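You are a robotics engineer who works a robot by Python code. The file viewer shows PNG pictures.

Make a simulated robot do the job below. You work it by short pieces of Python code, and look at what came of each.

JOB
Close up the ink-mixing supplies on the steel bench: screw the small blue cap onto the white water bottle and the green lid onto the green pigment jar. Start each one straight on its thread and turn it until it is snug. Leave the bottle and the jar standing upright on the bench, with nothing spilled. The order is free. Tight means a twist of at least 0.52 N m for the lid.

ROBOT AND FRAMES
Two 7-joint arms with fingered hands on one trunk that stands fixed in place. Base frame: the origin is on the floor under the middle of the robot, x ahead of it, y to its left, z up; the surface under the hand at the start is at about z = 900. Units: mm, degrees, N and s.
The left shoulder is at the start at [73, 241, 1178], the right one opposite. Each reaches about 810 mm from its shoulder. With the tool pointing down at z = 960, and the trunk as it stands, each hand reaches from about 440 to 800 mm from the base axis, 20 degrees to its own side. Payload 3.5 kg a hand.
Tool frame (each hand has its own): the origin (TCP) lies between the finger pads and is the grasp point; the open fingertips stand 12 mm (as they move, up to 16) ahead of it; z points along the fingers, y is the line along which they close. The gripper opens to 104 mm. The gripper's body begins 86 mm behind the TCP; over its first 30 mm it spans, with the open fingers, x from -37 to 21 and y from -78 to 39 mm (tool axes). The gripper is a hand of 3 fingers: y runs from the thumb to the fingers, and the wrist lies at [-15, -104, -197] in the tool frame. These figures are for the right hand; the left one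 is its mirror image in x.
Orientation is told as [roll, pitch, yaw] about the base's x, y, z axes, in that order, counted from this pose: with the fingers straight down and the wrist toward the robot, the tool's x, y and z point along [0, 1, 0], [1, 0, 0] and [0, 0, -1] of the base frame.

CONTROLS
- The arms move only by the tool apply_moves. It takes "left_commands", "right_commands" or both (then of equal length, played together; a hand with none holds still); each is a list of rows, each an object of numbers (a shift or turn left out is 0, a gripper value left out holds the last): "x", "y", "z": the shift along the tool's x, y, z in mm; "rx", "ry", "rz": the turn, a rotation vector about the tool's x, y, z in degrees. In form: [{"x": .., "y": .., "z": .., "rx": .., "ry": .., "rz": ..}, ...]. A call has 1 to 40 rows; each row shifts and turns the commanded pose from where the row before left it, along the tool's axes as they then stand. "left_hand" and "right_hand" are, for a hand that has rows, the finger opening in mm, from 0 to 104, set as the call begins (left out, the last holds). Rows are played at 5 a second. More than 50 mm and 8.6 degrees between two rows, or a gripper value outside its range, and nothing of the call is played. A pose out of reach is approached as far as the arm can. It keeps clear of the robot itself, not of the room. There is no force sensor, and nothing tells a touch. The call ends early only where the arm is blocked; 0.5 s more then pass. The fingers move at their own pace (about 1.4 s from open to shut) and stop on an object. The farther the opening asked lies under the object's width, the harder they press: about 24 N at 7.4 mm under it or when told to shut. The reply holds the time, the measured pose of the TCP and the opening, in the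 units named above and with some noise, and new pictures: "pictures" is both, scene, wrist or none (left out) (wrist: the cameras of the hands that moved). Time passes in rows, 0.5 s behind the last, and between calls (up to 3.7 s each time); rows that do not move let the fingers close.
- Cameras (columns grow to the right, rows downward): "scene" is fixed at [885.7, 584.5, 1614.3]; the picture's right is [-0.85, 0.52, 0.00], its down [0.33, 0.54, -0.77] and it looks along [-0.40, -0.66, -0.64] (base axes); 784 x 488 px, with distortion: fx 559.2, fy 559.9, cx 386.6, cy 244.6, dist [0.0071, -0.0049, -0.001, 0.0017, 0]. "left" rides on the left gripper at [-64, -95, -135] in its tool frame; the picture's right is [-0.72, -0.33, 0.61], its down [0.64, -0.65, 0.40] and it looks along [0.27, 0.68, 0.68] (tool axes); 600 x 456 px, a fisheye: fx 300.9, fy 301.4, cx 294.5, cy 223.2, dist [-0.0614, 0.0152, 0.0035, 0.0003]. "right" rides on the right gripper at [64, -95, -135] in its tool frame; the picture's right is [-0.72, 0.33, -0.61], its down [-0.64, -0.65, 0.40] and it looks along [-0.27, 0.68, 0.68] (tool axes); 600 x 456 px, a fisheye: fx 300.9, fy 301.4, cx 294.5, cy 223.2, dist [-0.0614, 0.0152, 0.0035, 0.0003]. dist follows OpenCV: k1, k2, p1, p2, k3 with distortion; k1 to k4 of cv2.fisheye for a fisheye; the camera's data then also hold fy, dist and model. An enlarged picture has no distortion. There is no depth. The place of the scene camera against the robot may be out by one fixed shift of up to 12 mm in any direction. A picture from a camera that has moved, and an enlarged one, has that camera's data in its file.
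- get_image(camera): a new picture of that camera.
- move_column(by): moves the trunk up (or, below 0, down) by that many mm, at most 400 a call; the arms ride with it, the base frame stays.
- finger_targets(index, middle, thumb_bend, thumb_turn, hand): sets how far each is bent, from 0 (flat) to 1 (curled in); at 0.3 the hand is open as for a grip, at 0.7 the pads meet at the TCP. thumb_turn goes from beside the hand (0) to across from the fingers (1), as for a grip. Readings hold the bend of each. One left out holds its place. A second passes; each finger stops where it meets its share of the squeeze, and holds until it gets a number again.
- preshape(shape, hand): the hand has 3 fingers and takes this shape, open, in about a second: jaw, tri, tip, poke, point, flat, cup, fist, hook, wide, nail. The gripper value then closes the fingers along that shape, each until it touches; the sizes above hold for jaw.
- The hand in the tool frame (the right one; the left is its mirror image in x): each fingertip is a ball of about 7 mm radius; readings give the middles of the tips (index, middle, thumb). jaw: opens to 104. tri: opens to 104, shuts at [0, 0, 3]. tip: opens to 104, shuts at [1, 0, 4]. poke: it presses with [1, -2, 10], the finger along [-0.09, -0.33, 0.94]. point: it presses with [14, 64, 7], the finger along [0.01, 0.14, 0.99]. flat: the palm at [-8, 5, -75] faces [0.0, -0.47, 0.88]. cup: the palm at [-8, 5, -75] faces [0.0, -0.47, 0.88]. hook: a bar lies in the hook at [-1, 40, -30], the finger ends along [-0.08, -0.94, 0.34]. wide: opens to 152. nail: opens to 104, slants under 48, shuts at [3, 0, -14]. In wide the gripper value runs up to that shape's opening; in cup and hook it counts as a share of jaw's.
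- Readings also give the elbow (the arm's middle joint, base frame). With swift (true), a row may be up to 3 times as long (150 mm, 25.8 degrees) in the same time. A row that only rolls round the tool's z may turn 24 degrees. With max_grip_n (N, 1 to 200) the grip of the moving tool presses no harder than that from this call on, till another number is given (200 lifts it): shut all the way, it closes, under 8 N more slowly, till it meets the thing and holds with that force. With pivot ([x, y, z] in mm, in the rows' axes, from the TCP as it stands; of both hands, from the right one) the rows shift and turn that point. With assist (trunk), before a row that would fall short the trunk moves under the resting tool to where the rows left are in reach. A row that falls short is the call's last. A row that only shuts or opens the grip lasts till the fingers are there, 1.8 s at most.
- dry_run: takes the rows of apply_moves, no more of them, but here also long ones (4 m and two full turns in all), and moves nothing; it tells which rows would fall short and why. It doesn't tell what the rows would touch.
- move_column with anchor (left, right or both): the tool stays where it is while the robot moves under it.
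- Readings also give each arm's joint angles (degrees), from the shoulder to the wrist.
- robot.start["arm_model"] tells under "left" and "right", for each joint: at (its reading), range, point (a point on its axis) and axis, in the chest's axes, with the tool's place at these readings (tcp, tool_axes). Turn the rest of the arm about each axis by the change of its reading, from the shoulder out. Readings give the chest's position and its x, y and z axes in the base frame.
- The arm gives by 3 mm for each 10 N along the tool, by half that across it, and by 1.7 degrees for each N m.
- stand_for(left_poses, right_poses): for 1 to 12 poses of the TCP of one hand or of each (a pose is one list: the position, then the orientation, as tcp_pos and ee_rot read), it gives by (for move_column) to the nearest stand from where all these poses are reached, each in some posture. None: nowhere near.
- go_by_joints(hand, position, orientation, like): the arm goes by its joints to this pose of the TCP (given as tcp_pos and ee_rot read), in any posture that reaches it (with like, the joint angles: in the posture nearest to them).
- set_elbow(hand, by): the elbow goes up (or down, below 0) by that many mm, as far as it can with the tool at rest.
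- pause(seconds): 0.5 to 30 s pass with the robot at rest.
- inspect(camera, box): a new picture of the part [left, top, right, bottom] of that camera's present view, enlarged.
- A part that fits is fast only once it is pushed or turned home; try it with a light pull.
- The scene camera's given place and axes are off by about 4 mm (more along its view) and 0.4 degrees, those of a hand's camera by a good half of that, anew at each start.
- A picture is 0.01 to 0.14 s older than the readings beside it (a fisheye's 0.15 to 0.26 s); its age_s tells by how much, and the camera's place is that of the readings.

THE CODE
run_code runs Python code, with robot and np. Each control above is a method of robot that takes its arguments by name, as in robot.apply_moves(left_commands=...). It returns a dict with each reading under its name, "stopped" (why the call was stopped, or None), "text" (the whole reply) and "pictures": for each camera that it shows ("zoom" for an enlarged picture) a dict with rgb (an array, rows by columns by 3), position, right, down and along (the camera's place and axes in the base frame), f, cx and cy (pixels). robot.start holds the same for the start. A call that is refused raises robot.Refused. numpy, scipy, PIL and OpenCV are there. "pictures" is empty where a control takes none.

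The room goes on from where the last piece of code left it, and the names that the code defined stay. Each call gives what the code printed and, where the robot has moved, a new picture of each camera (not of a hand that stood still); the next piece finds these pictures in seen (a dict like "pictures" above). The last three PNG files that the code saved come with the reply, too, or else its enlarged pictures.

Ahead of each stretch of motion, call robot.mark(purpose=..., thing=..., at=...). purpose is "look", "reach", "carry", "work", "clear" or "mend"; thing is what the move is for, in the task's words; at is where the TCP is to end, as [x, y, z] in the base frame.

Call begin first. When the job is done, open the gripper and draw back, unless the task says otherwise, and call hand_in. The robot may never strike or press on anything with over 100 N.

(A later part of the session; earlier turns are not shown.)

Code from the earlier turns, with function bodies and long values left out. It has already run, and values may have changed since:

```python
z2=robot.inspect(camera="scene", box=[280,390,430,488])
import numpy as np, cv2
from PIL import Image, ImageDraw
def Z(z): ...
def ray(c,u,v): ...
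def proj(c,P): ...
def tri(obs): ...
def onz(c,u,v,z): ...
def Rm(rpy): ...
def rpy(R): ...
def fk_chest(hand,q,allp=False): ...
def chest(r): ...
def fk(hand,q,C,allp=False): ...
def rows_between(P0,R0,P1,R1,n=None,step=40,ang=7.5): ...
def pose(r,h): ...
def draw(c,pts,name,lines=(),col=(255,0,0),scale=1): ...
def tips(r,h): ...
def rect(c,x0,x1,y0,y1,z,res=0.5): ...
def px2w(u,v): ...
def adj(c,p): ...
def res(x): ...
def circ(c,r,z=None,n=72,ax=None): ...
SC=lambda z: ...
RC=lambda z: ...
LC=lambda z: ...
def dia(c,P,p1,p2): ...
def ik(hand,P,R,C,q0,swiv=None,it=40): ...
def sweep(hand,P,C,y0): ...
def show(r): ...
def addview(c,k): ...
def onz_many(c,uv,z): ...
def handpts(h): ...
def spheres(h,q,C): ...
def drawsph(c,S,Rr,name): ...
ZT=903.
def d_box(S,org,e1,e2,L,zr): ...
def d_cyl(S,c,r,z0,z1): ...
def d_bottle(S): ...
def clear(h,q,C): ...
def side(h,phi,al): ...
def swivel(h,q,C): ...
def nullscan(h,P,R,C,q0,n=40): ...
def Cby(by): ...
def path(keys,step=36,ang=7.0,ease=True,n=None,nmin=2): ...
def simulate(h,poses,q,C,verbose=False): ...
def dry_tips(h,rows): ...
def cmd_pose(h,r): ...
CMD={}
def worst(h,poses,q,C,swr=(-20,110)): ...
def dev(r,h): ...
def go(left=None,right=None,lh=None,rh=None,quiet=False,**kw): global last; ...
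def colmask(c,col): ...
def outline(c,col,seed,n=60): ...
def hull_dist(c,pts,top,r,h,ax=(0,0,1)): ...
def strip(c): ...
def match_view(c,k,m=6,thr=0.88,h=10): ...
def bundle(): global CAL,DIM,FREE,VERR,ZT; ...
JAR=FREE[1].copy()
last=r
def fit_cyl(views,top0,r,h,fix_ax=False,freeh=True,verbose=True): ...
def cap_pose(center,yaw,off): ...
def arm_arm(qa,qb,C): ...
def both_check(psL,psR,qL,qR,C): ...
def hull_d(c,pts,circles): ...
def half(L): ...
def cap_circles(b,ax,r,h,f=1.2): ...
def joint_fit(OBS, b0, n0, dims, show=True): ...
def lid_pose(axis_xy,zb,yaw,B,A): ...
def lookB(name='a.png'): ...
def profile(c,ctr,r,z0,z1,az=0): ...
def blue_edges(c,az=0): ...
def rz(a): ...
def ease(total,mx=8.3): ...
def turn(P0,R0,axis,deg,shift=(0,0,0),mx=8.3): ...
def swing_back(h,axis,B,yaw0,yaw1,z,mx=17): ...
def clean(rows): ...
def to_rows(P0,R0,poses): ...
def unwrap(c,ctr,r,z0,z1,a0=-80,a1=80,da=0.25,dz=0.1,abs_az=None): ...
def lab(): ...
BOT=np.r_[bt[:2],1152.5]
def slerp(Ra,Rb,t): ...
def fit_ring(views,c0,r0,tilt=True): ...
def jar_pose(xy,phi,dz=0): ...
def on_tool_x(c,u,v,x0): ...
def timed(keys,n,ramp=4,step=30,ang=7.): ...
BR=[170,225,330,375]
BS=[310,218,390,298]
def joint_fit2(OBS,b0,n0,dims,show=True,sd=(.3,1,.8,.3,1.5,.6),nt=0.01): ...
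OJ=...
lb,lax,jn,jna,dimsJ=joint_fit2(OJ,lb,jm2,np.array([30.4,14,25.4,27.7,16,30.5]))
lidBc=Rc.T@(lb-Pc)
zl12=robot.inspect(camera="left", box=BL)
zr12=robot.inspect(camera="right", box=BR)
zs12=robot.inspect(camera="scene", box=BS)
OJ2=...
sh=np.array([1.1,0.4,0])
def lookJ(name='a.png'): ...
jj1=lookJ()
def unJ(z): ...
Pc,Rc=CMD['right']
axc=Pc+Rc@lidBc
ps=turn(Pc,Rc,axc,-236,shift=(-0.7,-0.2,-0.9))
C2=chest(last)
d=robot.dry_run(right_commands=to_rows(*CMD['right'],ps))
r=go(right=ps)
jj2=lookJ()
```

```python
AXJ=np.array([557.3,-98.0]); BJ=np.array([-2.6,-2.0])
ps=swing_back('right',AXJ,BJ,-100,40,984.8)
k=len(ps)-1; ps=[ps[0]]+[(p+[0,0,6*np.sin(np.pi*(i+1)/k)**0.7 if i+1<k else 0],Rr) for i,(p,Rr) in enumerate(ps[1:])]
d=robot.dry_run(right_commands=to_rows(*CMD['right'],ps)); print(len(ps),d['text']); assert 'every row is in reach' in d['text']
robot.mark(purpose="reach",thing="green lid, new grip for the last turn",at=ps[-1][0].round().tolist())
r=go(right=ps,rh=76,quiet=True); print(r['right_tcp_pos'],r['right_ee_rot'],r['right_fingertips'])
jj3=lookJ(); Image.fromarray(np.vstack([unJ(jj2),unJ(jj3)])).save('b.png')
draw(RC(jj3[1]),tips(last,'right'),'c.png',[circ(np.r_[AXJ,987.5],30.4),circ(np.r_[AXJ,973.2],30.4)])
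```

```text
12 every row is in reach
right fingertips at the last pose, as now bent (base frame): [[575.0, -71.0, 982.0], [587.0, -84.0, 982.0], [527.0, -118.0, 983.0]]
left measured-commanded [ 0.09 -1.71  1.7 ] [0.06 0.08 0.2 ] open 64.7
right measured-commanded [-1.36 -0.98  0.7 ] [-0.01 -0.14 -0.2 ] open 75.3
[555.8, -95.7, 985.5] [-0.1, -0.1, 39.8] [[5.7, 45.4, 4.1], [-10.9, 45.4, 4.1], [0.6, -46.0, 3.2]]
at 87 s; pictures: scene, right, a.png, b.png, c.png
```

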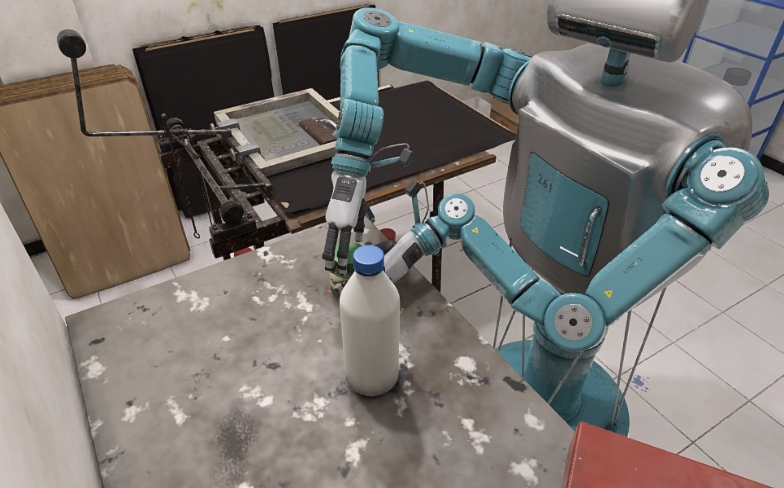

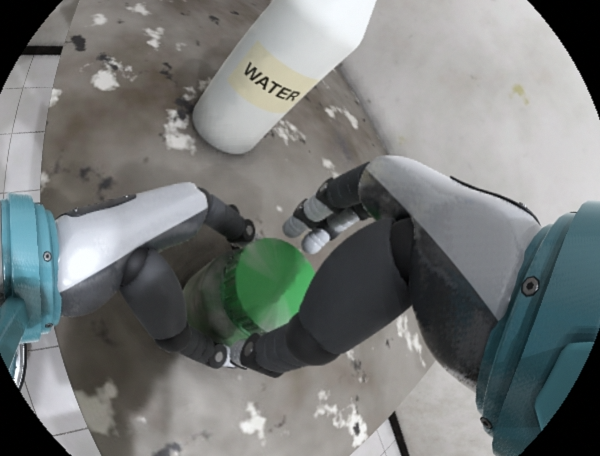

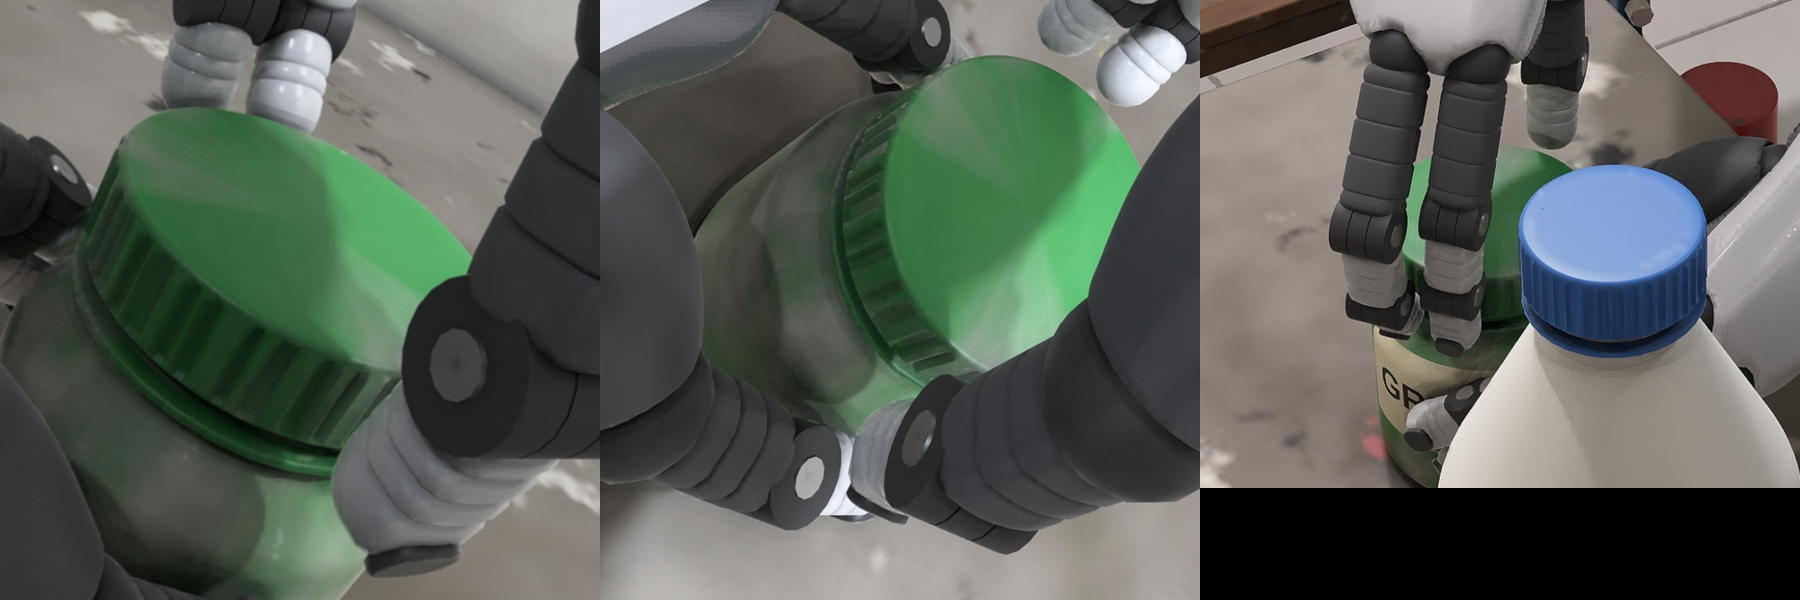

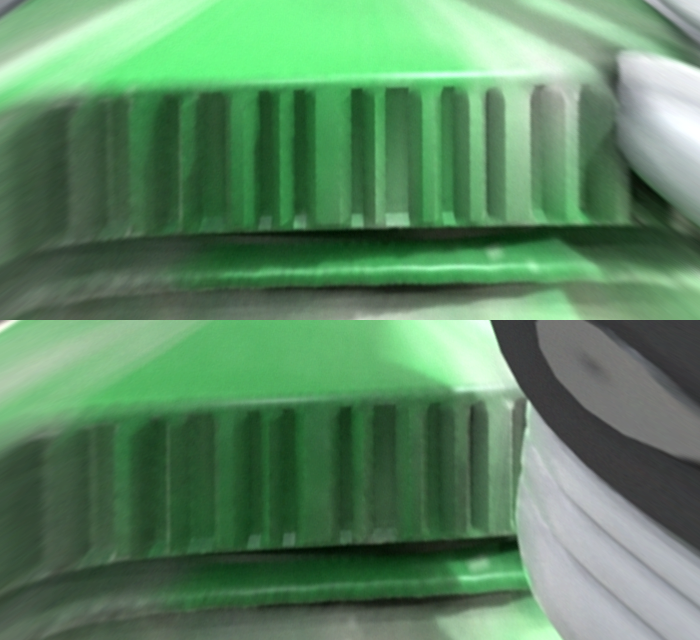

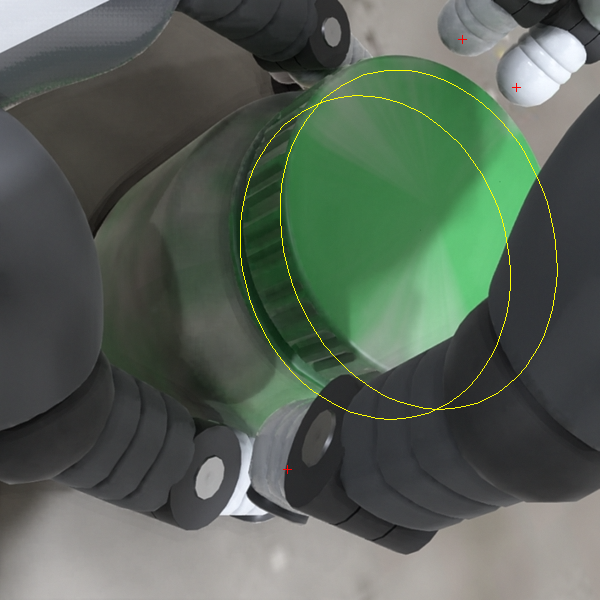

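```python
Pc,Rc=CMD['right']; AXJ=np.array([558.4,-96.7]); P1=Pc+np.r_[AXJ-[557.3,-98.0],0]+0.6*Rc[:,1]
ps=[(P1,Rc)]*3+turn(P1,Rc,AXJ,-70,shift=(0,0,-0.6))
d=robot.dry_run(right_commands=to_rows(*CMD['right'],ps)); print(len(ps),d['text']); assert 'every row is in reach' in d['text']
robot.mark(purpose="work",thing="green lid",at=ps[-1][0].round().tolist())
r=go(right=ps,rh=0,quiet=True); print(r['right_tcp_pos'],r['right_ee_rot'],r['right_fingertips'],r['left_fingertips'])
jj4=lookJ(); Image.fromarray(np.vstack([unJ(jj3),unJ(jj4)])).save('b.png')
```

```text
13 every row is in reach
right fingertips at the last pose, as now bent (base frame): [[603.0, -114.0, 981.0], [594.0, -128.0, 981.0], [521.0, -73.0, 982.0]]
left measured-commanded [-1.71 -4.11  1.7 ] [-0.14 -0.01 -1.8 ] open 65.7
right measured-commanded [ 0.85 -0.25  0.8 ] [-0.15 -0.26  1.3 ] open 46.4
[562.8, -96.0, 985.0] [0.0, -0.3, -28.7] [[8.4, 29.7, 4.2], [-10.0, 33.8, 4.3], [-4.6, -34.1, 3.3]] [[-7.0, 43.1, 5.8], [10.1, 43.1, 4.8], [1.2, -36.1, 2.8]]
at 90 s; pictures: scene, right, a.png, b.png
```

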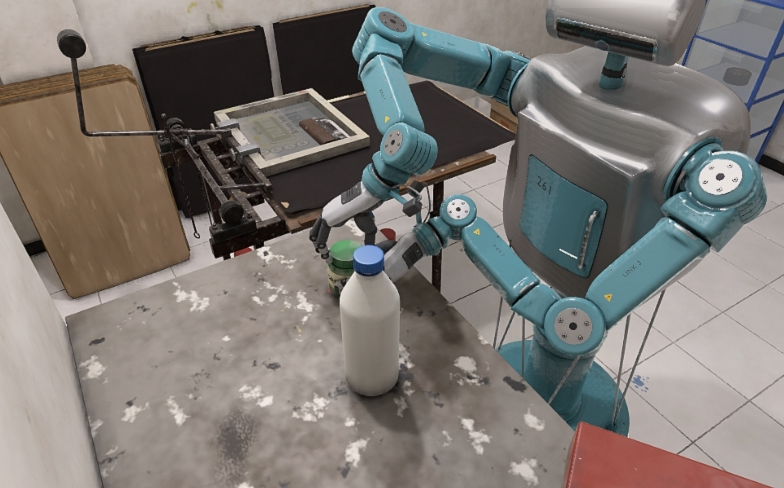

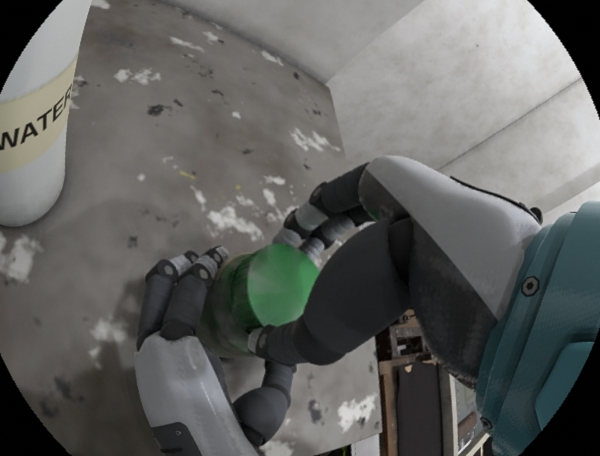

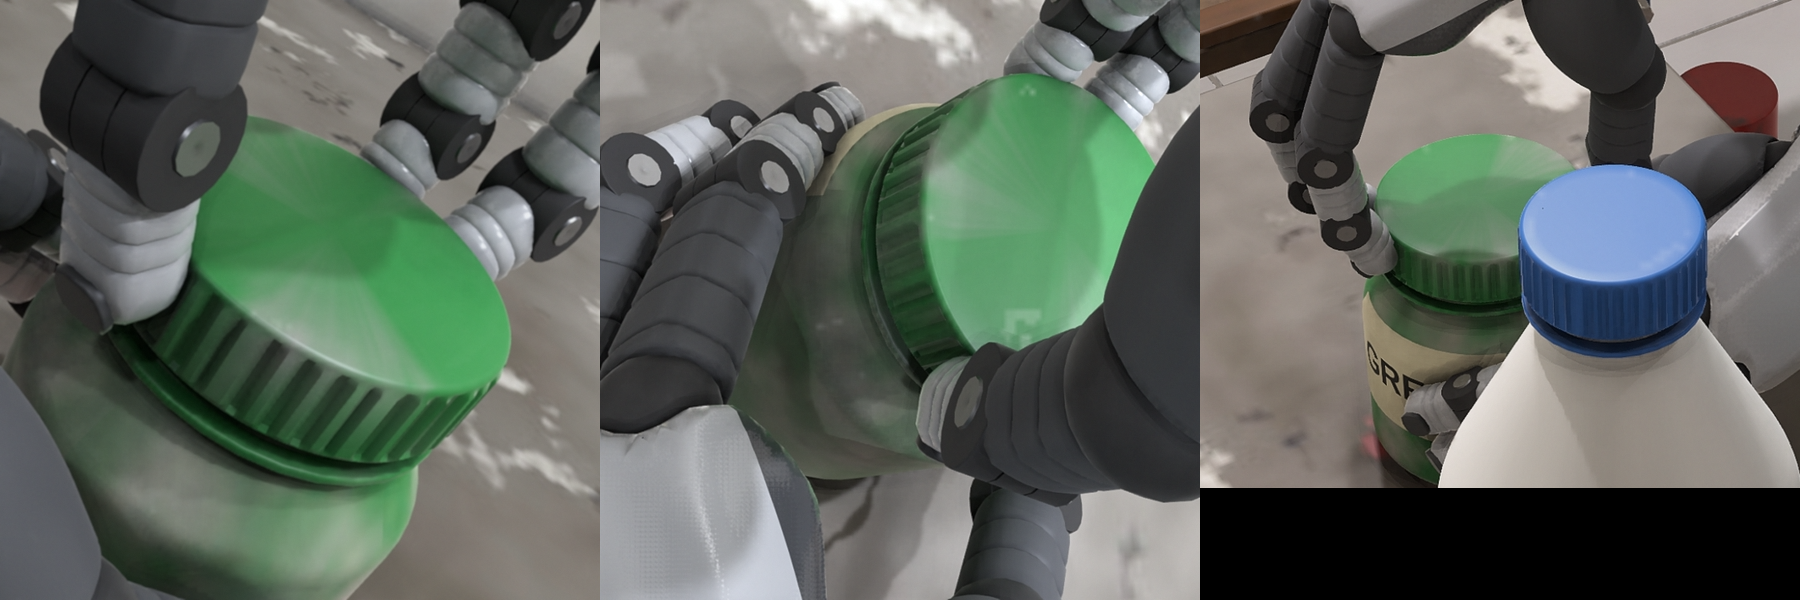

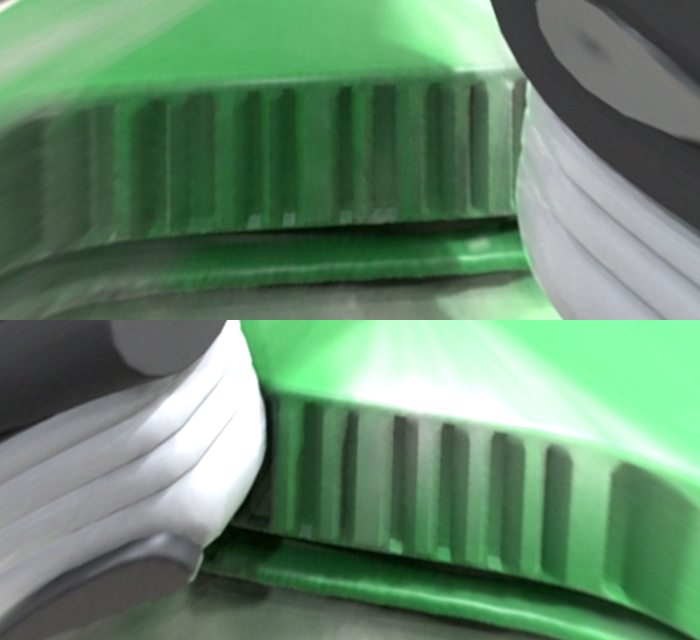

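```python
Pc,Rc=CMD['right']
ps=[(Pc,Rc)]*2+timed([(Pc,Rc),(Pc+[0,-1,28],Rc),([556,-140,1075],Rm([0,0,-15])),([545,-205,1120],Rm([0,0,0]))],10,ramp=2)
C2=chest(last); simulate('right',ps,last['right_joint angles'],C2); both_check([CMD['left']],ps,last['left_joint angles'],last['right_joint angles'],C2)
d=robot.dry_run(right_commands=to_rows(*CMD['right'],ps)); assert 'every row is in reach' in d['text'], d['text']
robot.mark(purpose="clear",thing="green lid",at=ps[-1][0].round().tolist())
r=go(right=ps,rh=84,quiet=True); print(r['left_tcp_pos'],r['left_ee_rot'],r['left_fingertips'])
zl13=robot.inspect(camera="left", box=[225,150,425,360]); zs13=robot.inspect(camera="scene", box=[305,225,395,305])
print(proj(RC(robot.get_image(camera='right')['pictures']['right']),[[557,-97,950]]))
zr13=robot.inspect(camera="right", box=[70,190,210,330])
draw(LC(zl13),[],'a.png',[],scale=2); draw(RC(zr13),[],'b.png',[],scale=2); draw(SC(zs13),[],'c.png',[],scale=2)
```

```text
right rows 12 max ik err 0.0 {'dryer': 343, 'table': 92, 'bottle': 88}
arm-arm [4, 4, 6, 13, 31, 51, 55, 57, 67, 84, 96, 101]
left measured-commanded [ 0.49 -1.51  1.4 ] [-0.  -0.   0.2] open 65.3
right measured-commanded [-1.6  0.3  2.5] [-0.  -0.3 -0.1] open 83.5
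[558.3, -101.5, 935.6] [-65.0, 0.0, 50.2] [[-6.8, 43.5, 5.3], [11.2, 42.0, 5.3], [0.0, -35.6, 3.2]]
[[114.74 251.42]]
at 94 s; pictures: scene, right, a.png, b.png, c.png
```

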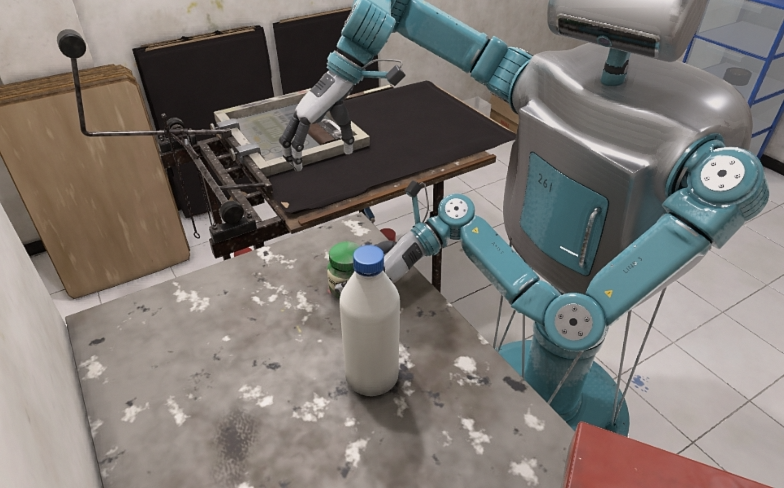

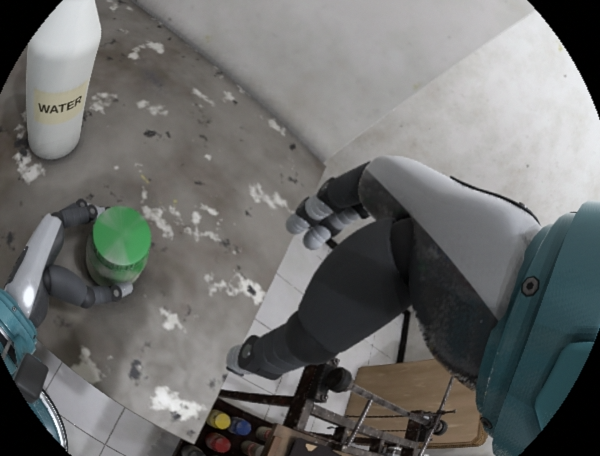

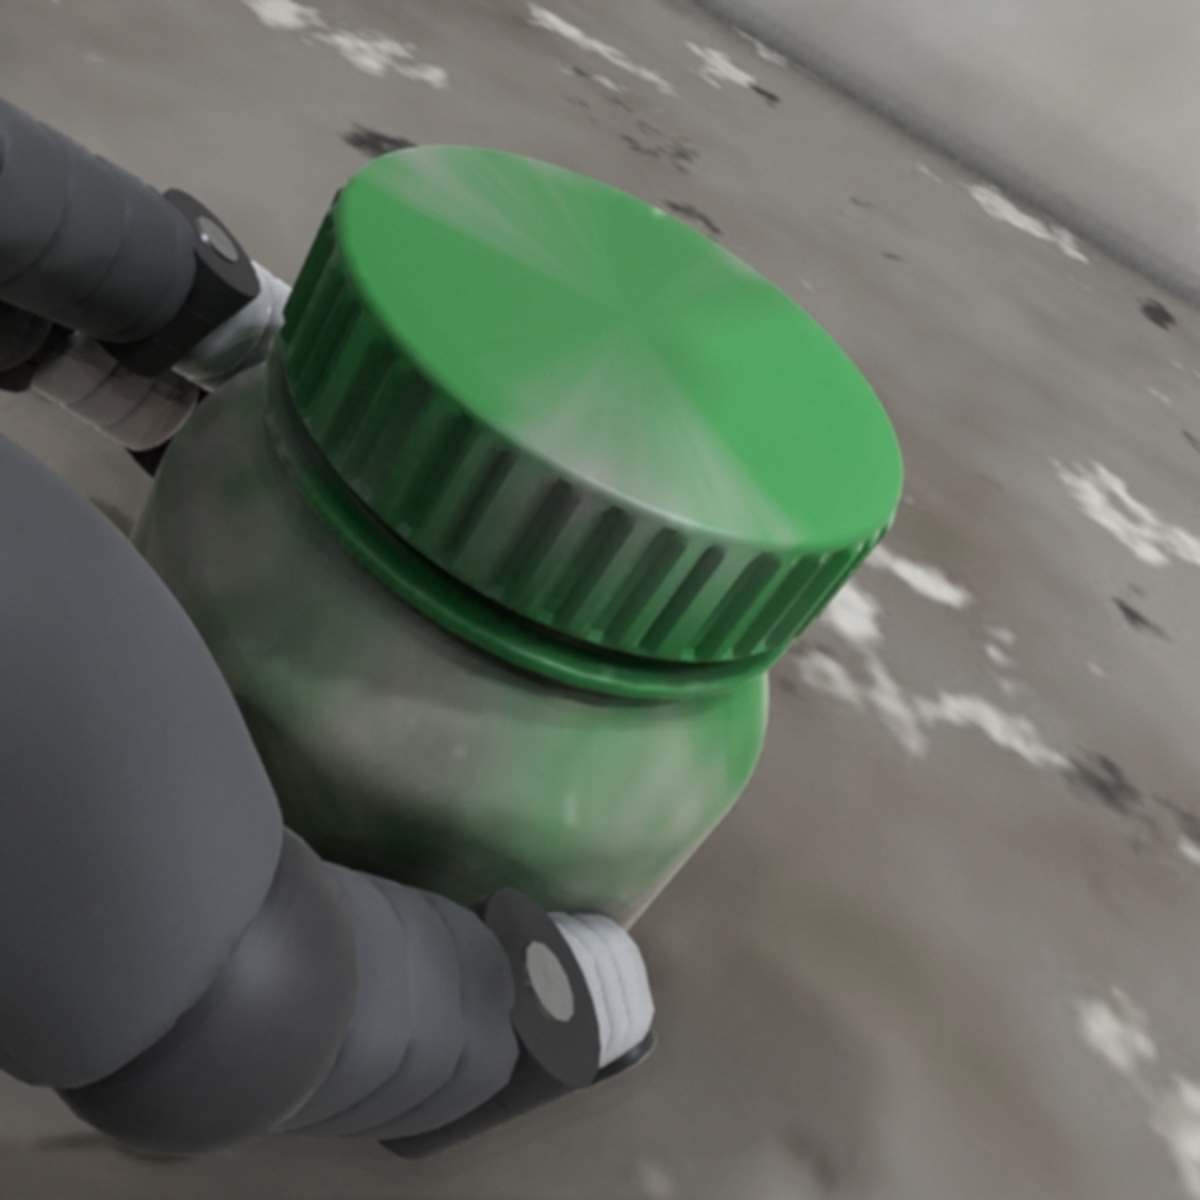

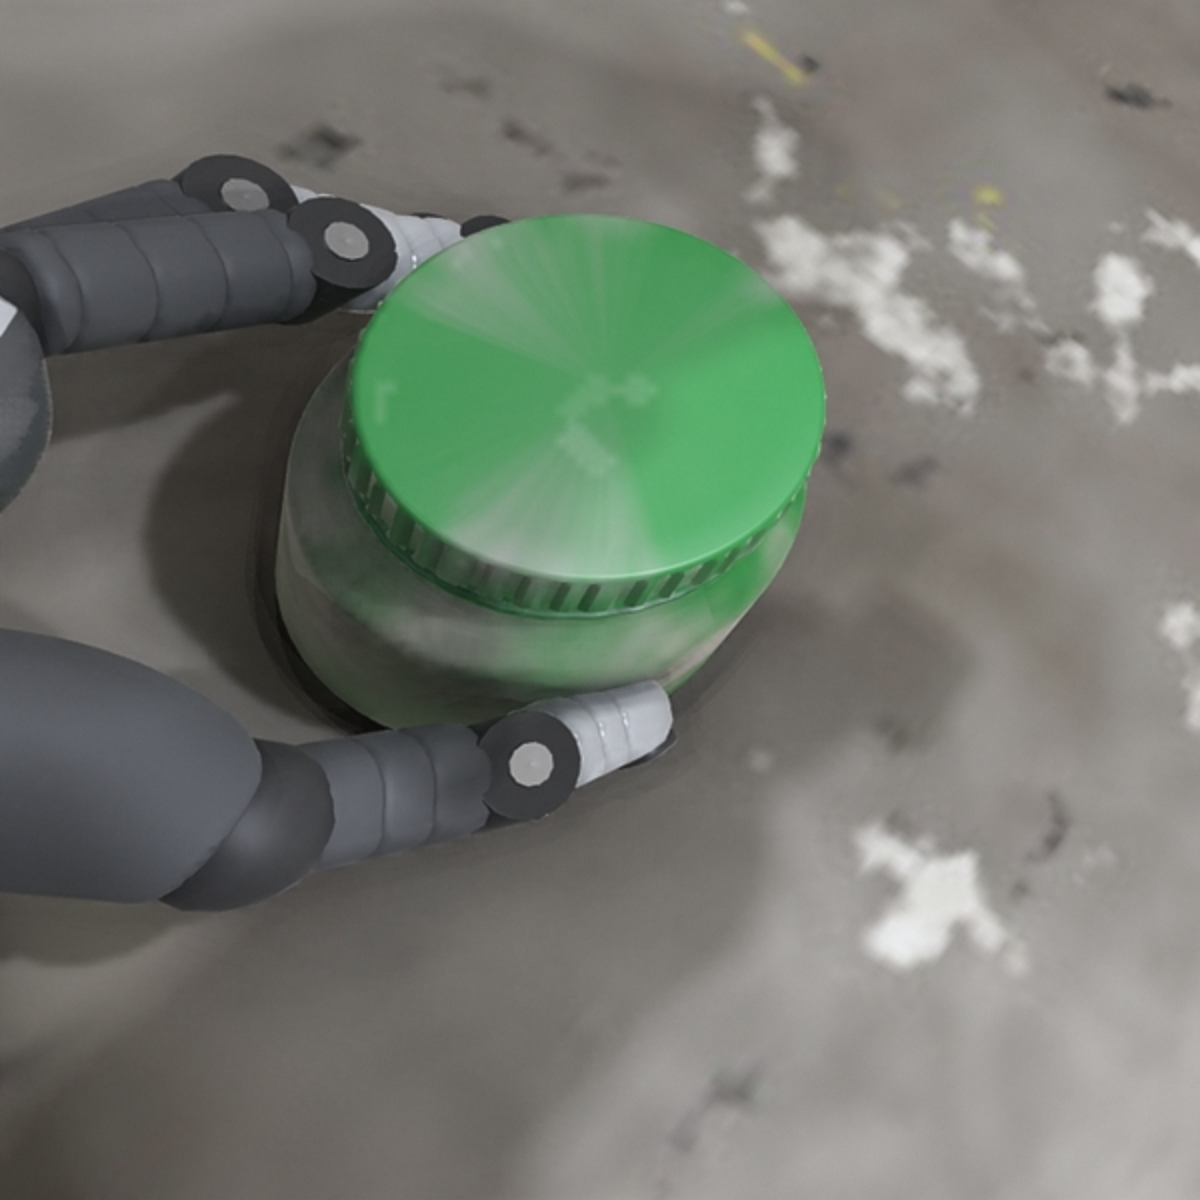

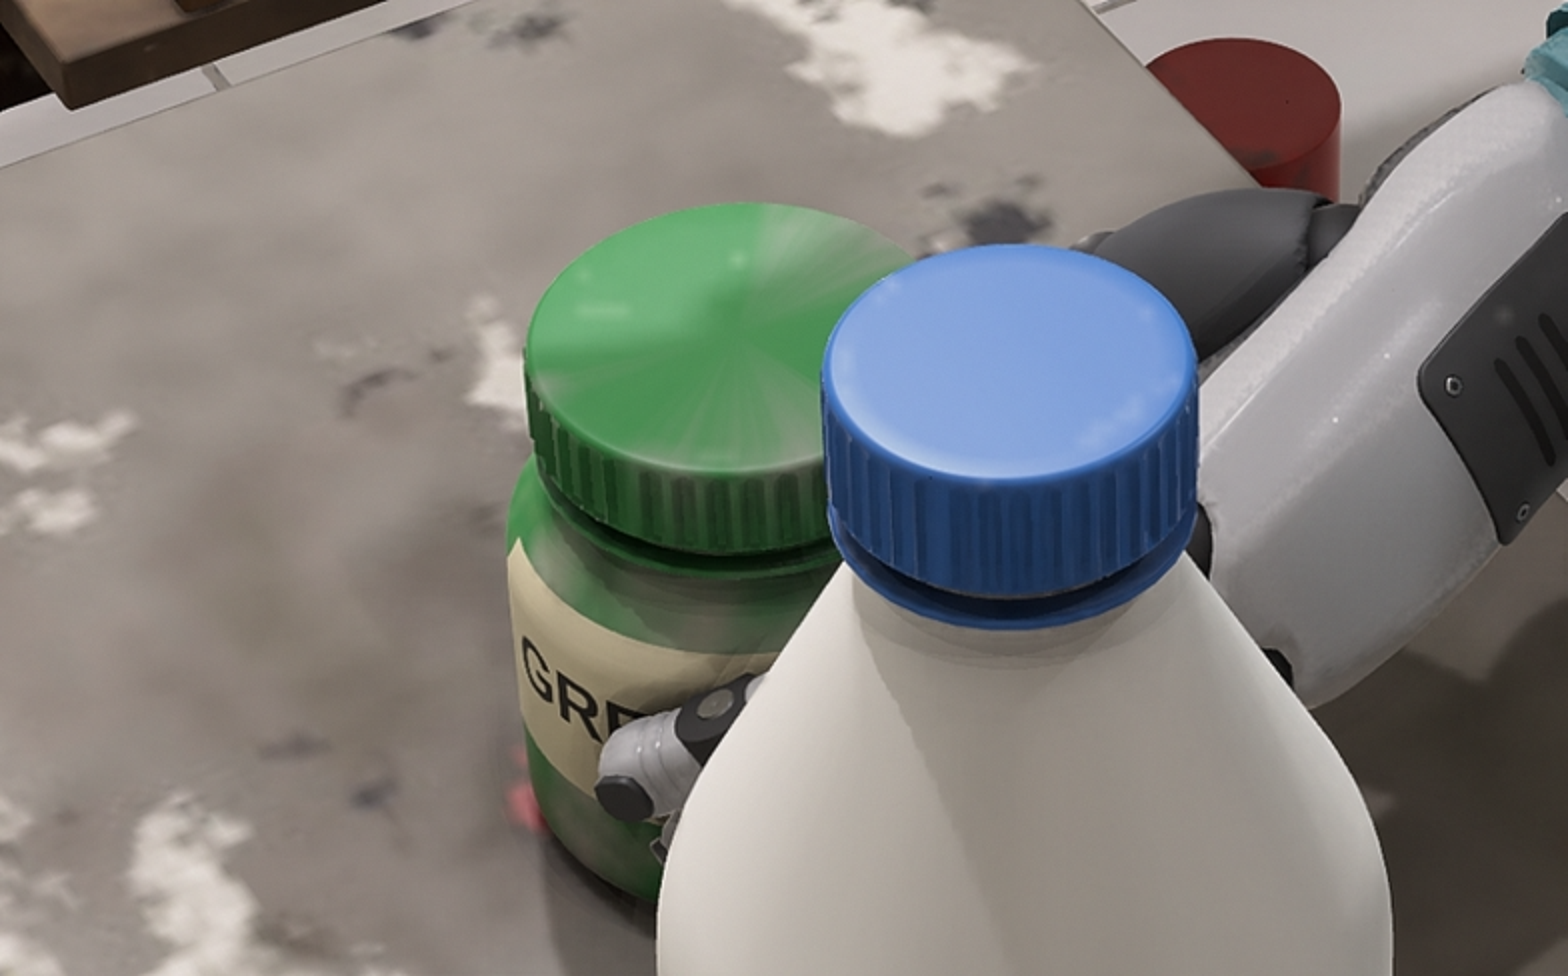

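```python
OJ3=[(LC(zl13),dict(cap=half([(340,188),(375,160),(430,146),(500,151),(580,174),(660,208),(740,258),(810,317),(870,385),(900,450),(898,510),(850,577),(800,637),(310,255),(285,320),(300,415),(350,482),(420,547),(500,600),(580,637),(660,658),(730,660)]),
    ring=half([(266,390),(275,450),(320,525),(400,598),(490,655),(580,688),(660,700),(730,692)]))),
 (RC(zr13),dict(cap=half([(590,214),(670,226),(750,265),(805,325),(826,400),(500,224),(420,265),(365,330),(342,420),(350,480),(390,540),(460,588),(540,612),(620,612),(700,580)]))),
 (SC(zs13),dict(cap=half([(525,360),(540,305),(590,250),(660,215),(740,203),(820,213),(890,240),(530,430),(560,490),(620,530),(700,553),(770,553),(820,543)])))]
lb3,lax3,jn3,jna3,_=joint_fit2(OJ3,np.r_[559,-98,973.],np.r_[559,-98,983.8],dimsJ,show=False,sd=(.1,.2,.2,.2,.2,.2),nt=0.03)
# turn of the jar since the start, from the left edge of the G on its label
def az_on(c,u,v,ctr,r):
    o,d=ray(c,u,v); a=d[:2]@d[:2]; b=2*(o[:2]-ctr[:2])@d[:2]; cc=(o[:2]-ctr[:2])@(o[:2]-ctr[:2])-r*r
    t=(-b-np.sqrt(b*b-4*a*cc))/(2*a); p=o+t*d; return round(np.degrees(np.arctan2(p[1]-ctr[1],p[0]-ctr[0])),1),round(p[2],1)
print('R stem, start',az_on(SC(z2),443,415,JAR,36),'now',az_on(SC(zs13),566/2,700/2,lb3,36))
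JC=CMD['left']; jm=np.r_[lb3[:2],983.]; phiJ=-40
way=[(lb3[:2],-40,10),([548,-80],-40,16),([510,10],-38,16),([502,110],-35,16),([540,195],-31,16),([625,231],-27,16),([682,233],-25,13),(JAR[:2],-25,4),(JAR[:2],-25,-0.2)]
psL=timed([CMD['left']]+[jar_pose(*w) for w in way],25,ramp=4)
qL=np.array(last['left_joint angles']); simulate('left',psL,qL,C2); worst('left',psL[3::3],qL,C2)
jT=JC[1].T@(jm-JC[0]); print([ (np.round(p+Rr@jT).astype(int).tolist(), round(np.linalg.norm((p+Rr@jT-BOT)[:2])-42-36)) for p,Rr in psL])
d=robot.dry_run(left_commands=to_rows(*CMD['left'],psL)); print(d['text'])
```

```text
lid bottom [559.9  -97.31 974.04] tilt [0.22 0.01] +- [0.36 0.29] neck [559.32 -97.38 984.95] neck tilt [0.18 1.34] 
rel [  0.58   0.07 -10.91] +- [2.2  0.31 2.01] dims [30.74 14.39 25.03 27.39 16.03 30.12] rms 0.9238509391797622
R stem, start (np.float64(26.7), np.float64(935.3)) now (np.float64(11.6), np.float64(939.6))
left rows 25 max ik err 0.0 {'dryer': 63, 'table': 29, 'bottle': 26}
[542. -75. 950.] sw -13 81 {'dryer': 117, 'table': 46, 'bottle': 70}
[511.  -9. 950.] sw -13 80 {'dryer': 87, 'table': 46, 'bottle': 43}
[502.  62. 950.] sw -17 81 {'dryer': 65, 'table': 46, 'bottle': 30}
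[505. 134. 950.] sw -16 84 {'dryer': 57, 'table': 46, 'bottle': 63}
[541. 195. 950.] sw -17 89 {'dryer': 63, 'table': 46, 'bottle': 67}
[608. 226. 950.] sw -18 90 {'dryer': 62, 'table': 46, 'bottle': 33}
[675. 230. 948.] sw -15 91 {'dryer': 56, 'table': 25, 'bottle': 31}
[687. 230. 934.] sw -16 92 {'dryer': 55, 'table': 13, 'bottle': 36}
[([560, -97, 987], 127), ([560, -97, 993], 127), ([554, -89, 998], 122), ([544, -73, 999], 110), ([532, -51, 999], 97), ([522, -29, 999], 84), ([513, -6, 999], 73), ([509, 17, 999], 61), ([506, 40, 999], 51), ([504, 65, 999], 45), ([502, 89, 999], 42), ([502, 112, 999], 43), ([506, 136, 999], 44), ([516, 161, 999], 45), ([529, 182, 999], 47), ([543, 198, 999], 49), ([561, 210, 999], 49), ([585, 221, 999], 50), ([609, 229, 999], 53), ([633, 231, 999], 55), ([659, 233, 998], 61), ([676, 233, 997], 67), ([686, 233, 993], 71), ([689, 233, 986], 72), ([689, 233, 983], 72)]
every row is in reach
left fingertips at the last pose, as now bent (base frame): [[713.0, 265.0, 936.0], [705.0, 267.0, 922.0], [675.0, 195.0, 932.0]]
at 94 s; pictures: scene
```

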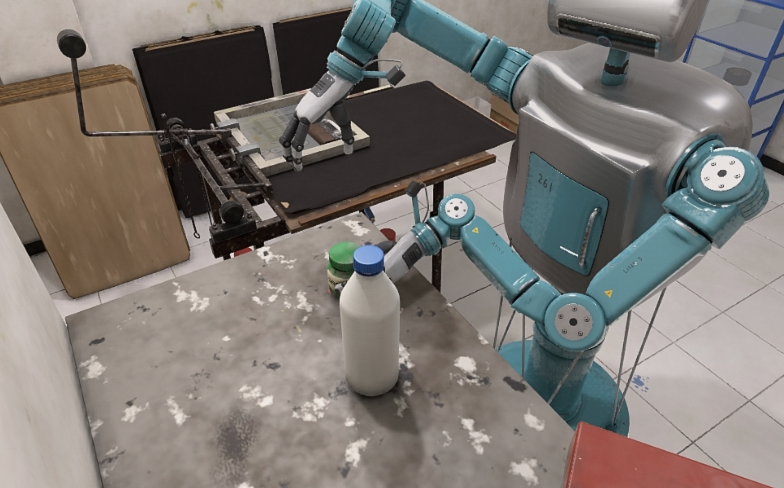

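```python
robot.mark(purpose="carry",thing="green pigment jar back to its place",at=psL[-1][0].round().tolist())
r=go(left=psL,quiet=True); print(r['left_tcp_pos'],r['left_elbow'],r['left_fingertips'])
zl14=robot.inspect(camera="left", box=[225,150,425,360]); zs14=robot.inspect(camera="scene", box=[330,385,470,488])
```

```text
left measured-commanded [ 0.91 -1.22  0.  ] [ 0.09 -0.04 -0.  ] open 65.5
right measured-commanded [-1.6  0.5  2.1] [-0.  -0.2 -0.2] open 83.5
[688.1, 228.4, 934.0] [275.8, 405.9, 983.0] [[-6.8, 43.5, 5.3], [12.3, 43.3, 4.5], [-1.6, -36.1, 2.6]]
at 99 s; pictures: scene, left, 405_zoom.png, 406_zoom.png
```

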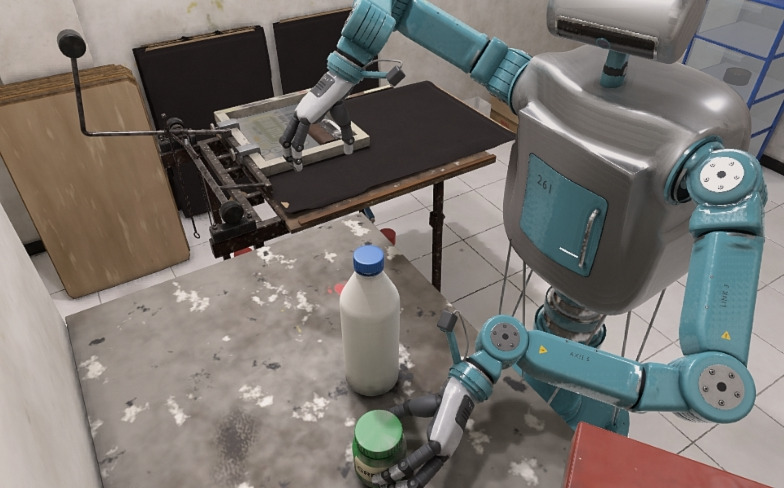

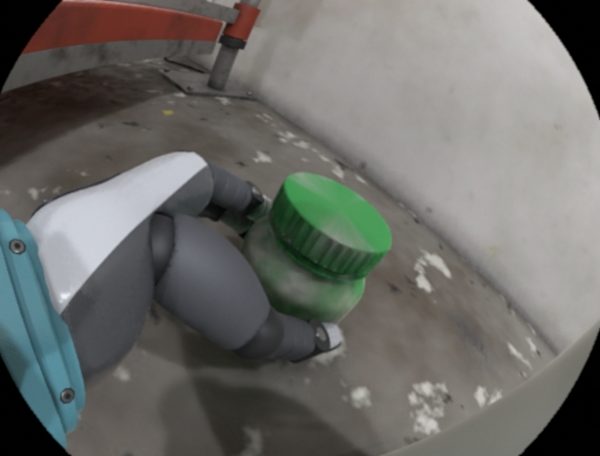

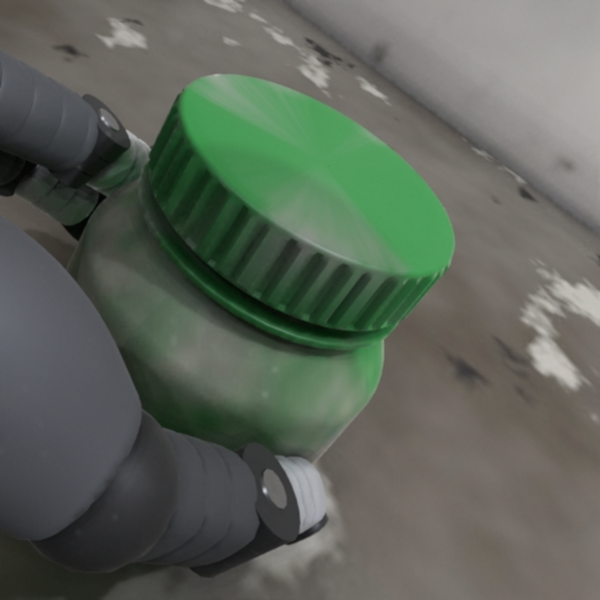

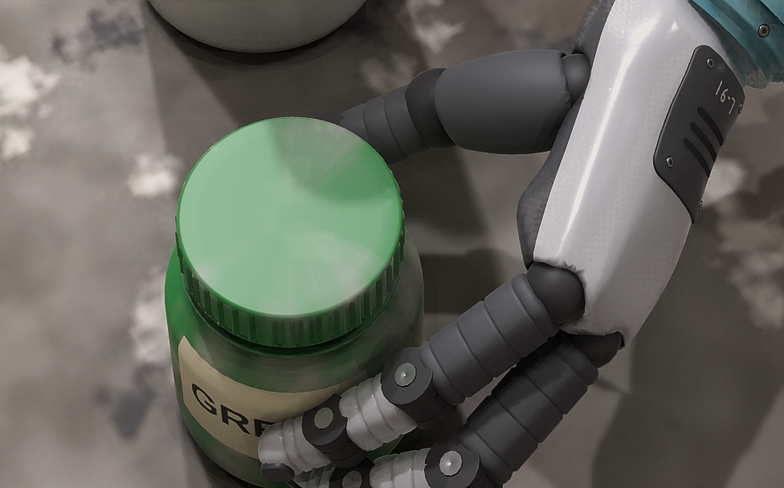

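```python
Pc,Rc=CMD['left']; zz=Rc[:,2].copy(); zz[2]=0; zz/=np.linalg.norm(zz)
ps=[(Pc,Rc)]*3+timed([(Pc,Rc),(Pc-35*zz+[0,0,12],Rc),(Pc-75*zz+[0,-3,50],Rc),([590,248,1070],side('left',-25,35))],10,ramp=2)
qL=np.array(last['left_joint angles']); C2=chest(last); simulate('left',ps,qL,C2); worst('left',ps[5::2],qL,C2)
hp,hr=handpts('left'); print('jar clearance',[round((d_cyl(p+hp@Rr.T,JAR,36,ZT,989)-hr).min()) for p,Rr in ps])
d=robot.dry_run(left_commands=to_rows(*CMD['left'],ps)); assert 'every row is in reach' in d['text'], d['text']
robot.mark(purpose="clear",thing="green pigment jar",at=ps[-1][0].round().tolist())
r=go(left=ps,lh=104,quiet=True)
f1=robot.inspect(camera="scene", box=[300,235,450,410]); f2=robot.inspect(camera="scene", box=[310,395,450,488]); f3=robot.inspect(camera="scene", box=[200,230,560,488])
```

```text
left rows 13 max ik err 0.0 {'dryer': 44, 'table': 29, 'bottle': 36}
[650. 247. 949.] sw -11 91 {'dryer': 61, 'table': 37, 'bottle': 42}
[619. 258. 984.] sw -17 95 {'dryer': 47, 'table': 69, 'bottle': 57}
[ 600.  257. 1026.] sw -17 103 {'dryer': 48, 'table': 91, 'bottle': 62}
[ 591.  250. 1064.] sw -17 109 {'dryer': 62, 'table': 84, 'bottle': 60}
jar clearance [11, 11, 11, 11, 13, 21, 32, 41, 49, 62, 75, 84, 88]
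left measured-commanded [ 1.3 -1.  -0.8] [-0.13 -0.05  0.2 ] open 97.3
right measured-commanded [-1.8 -1.7  0.9] [-0.  -0.2 -0.2] open 83.5
at 107 s; pictures: scene, left, 410_zoom.png, 411_zoom.png, 412_zoom.png
```

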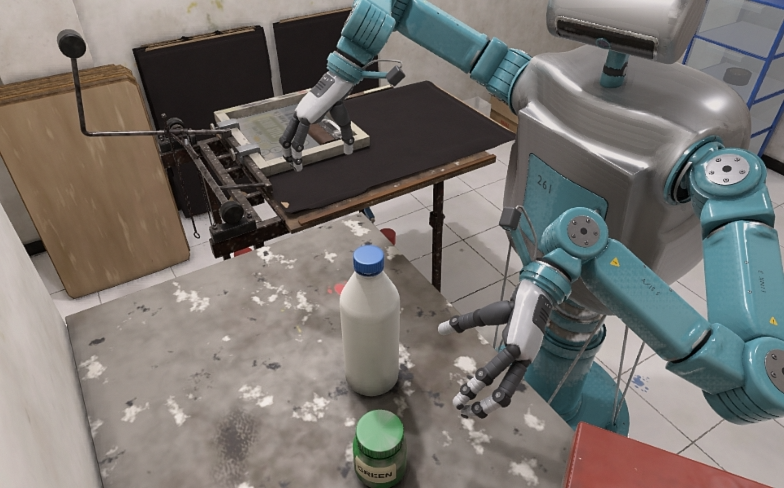

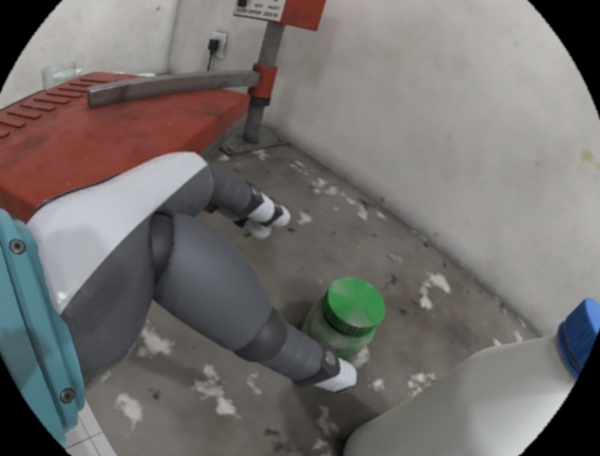

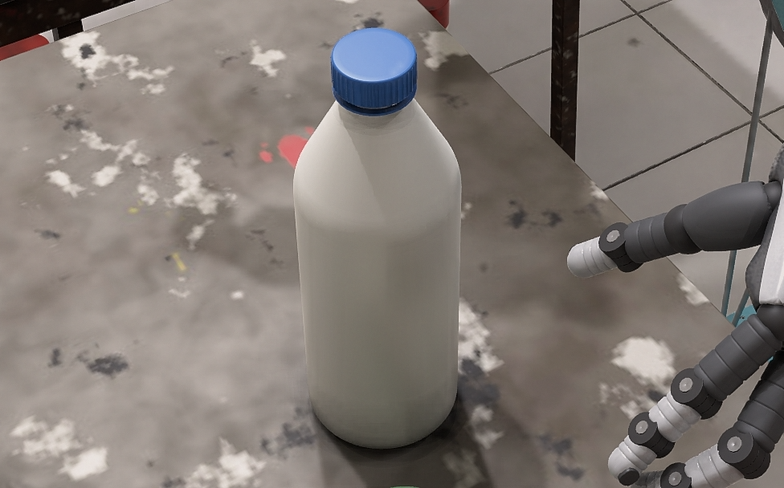

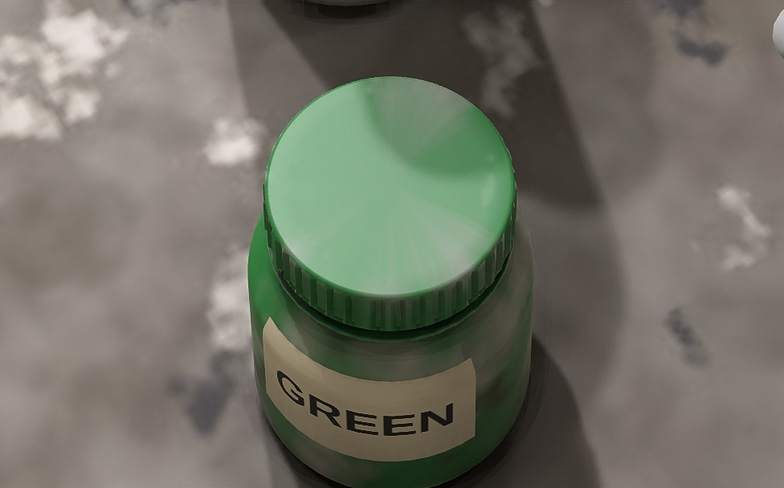

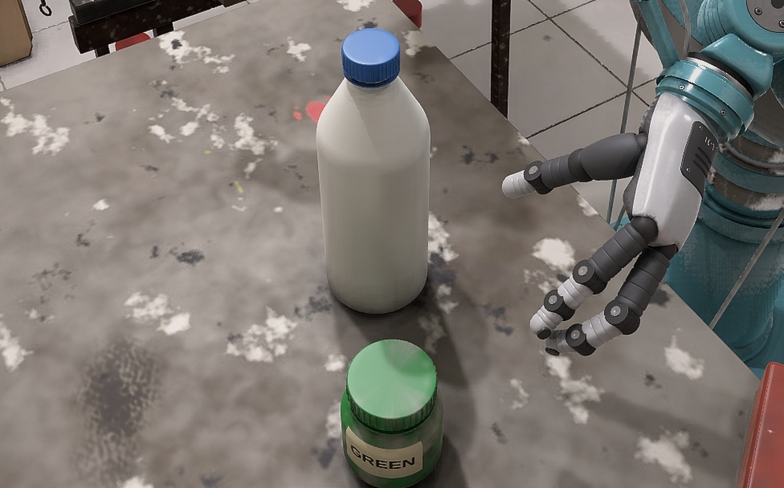

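Request:
hand_in()

```text
Handed in.
```

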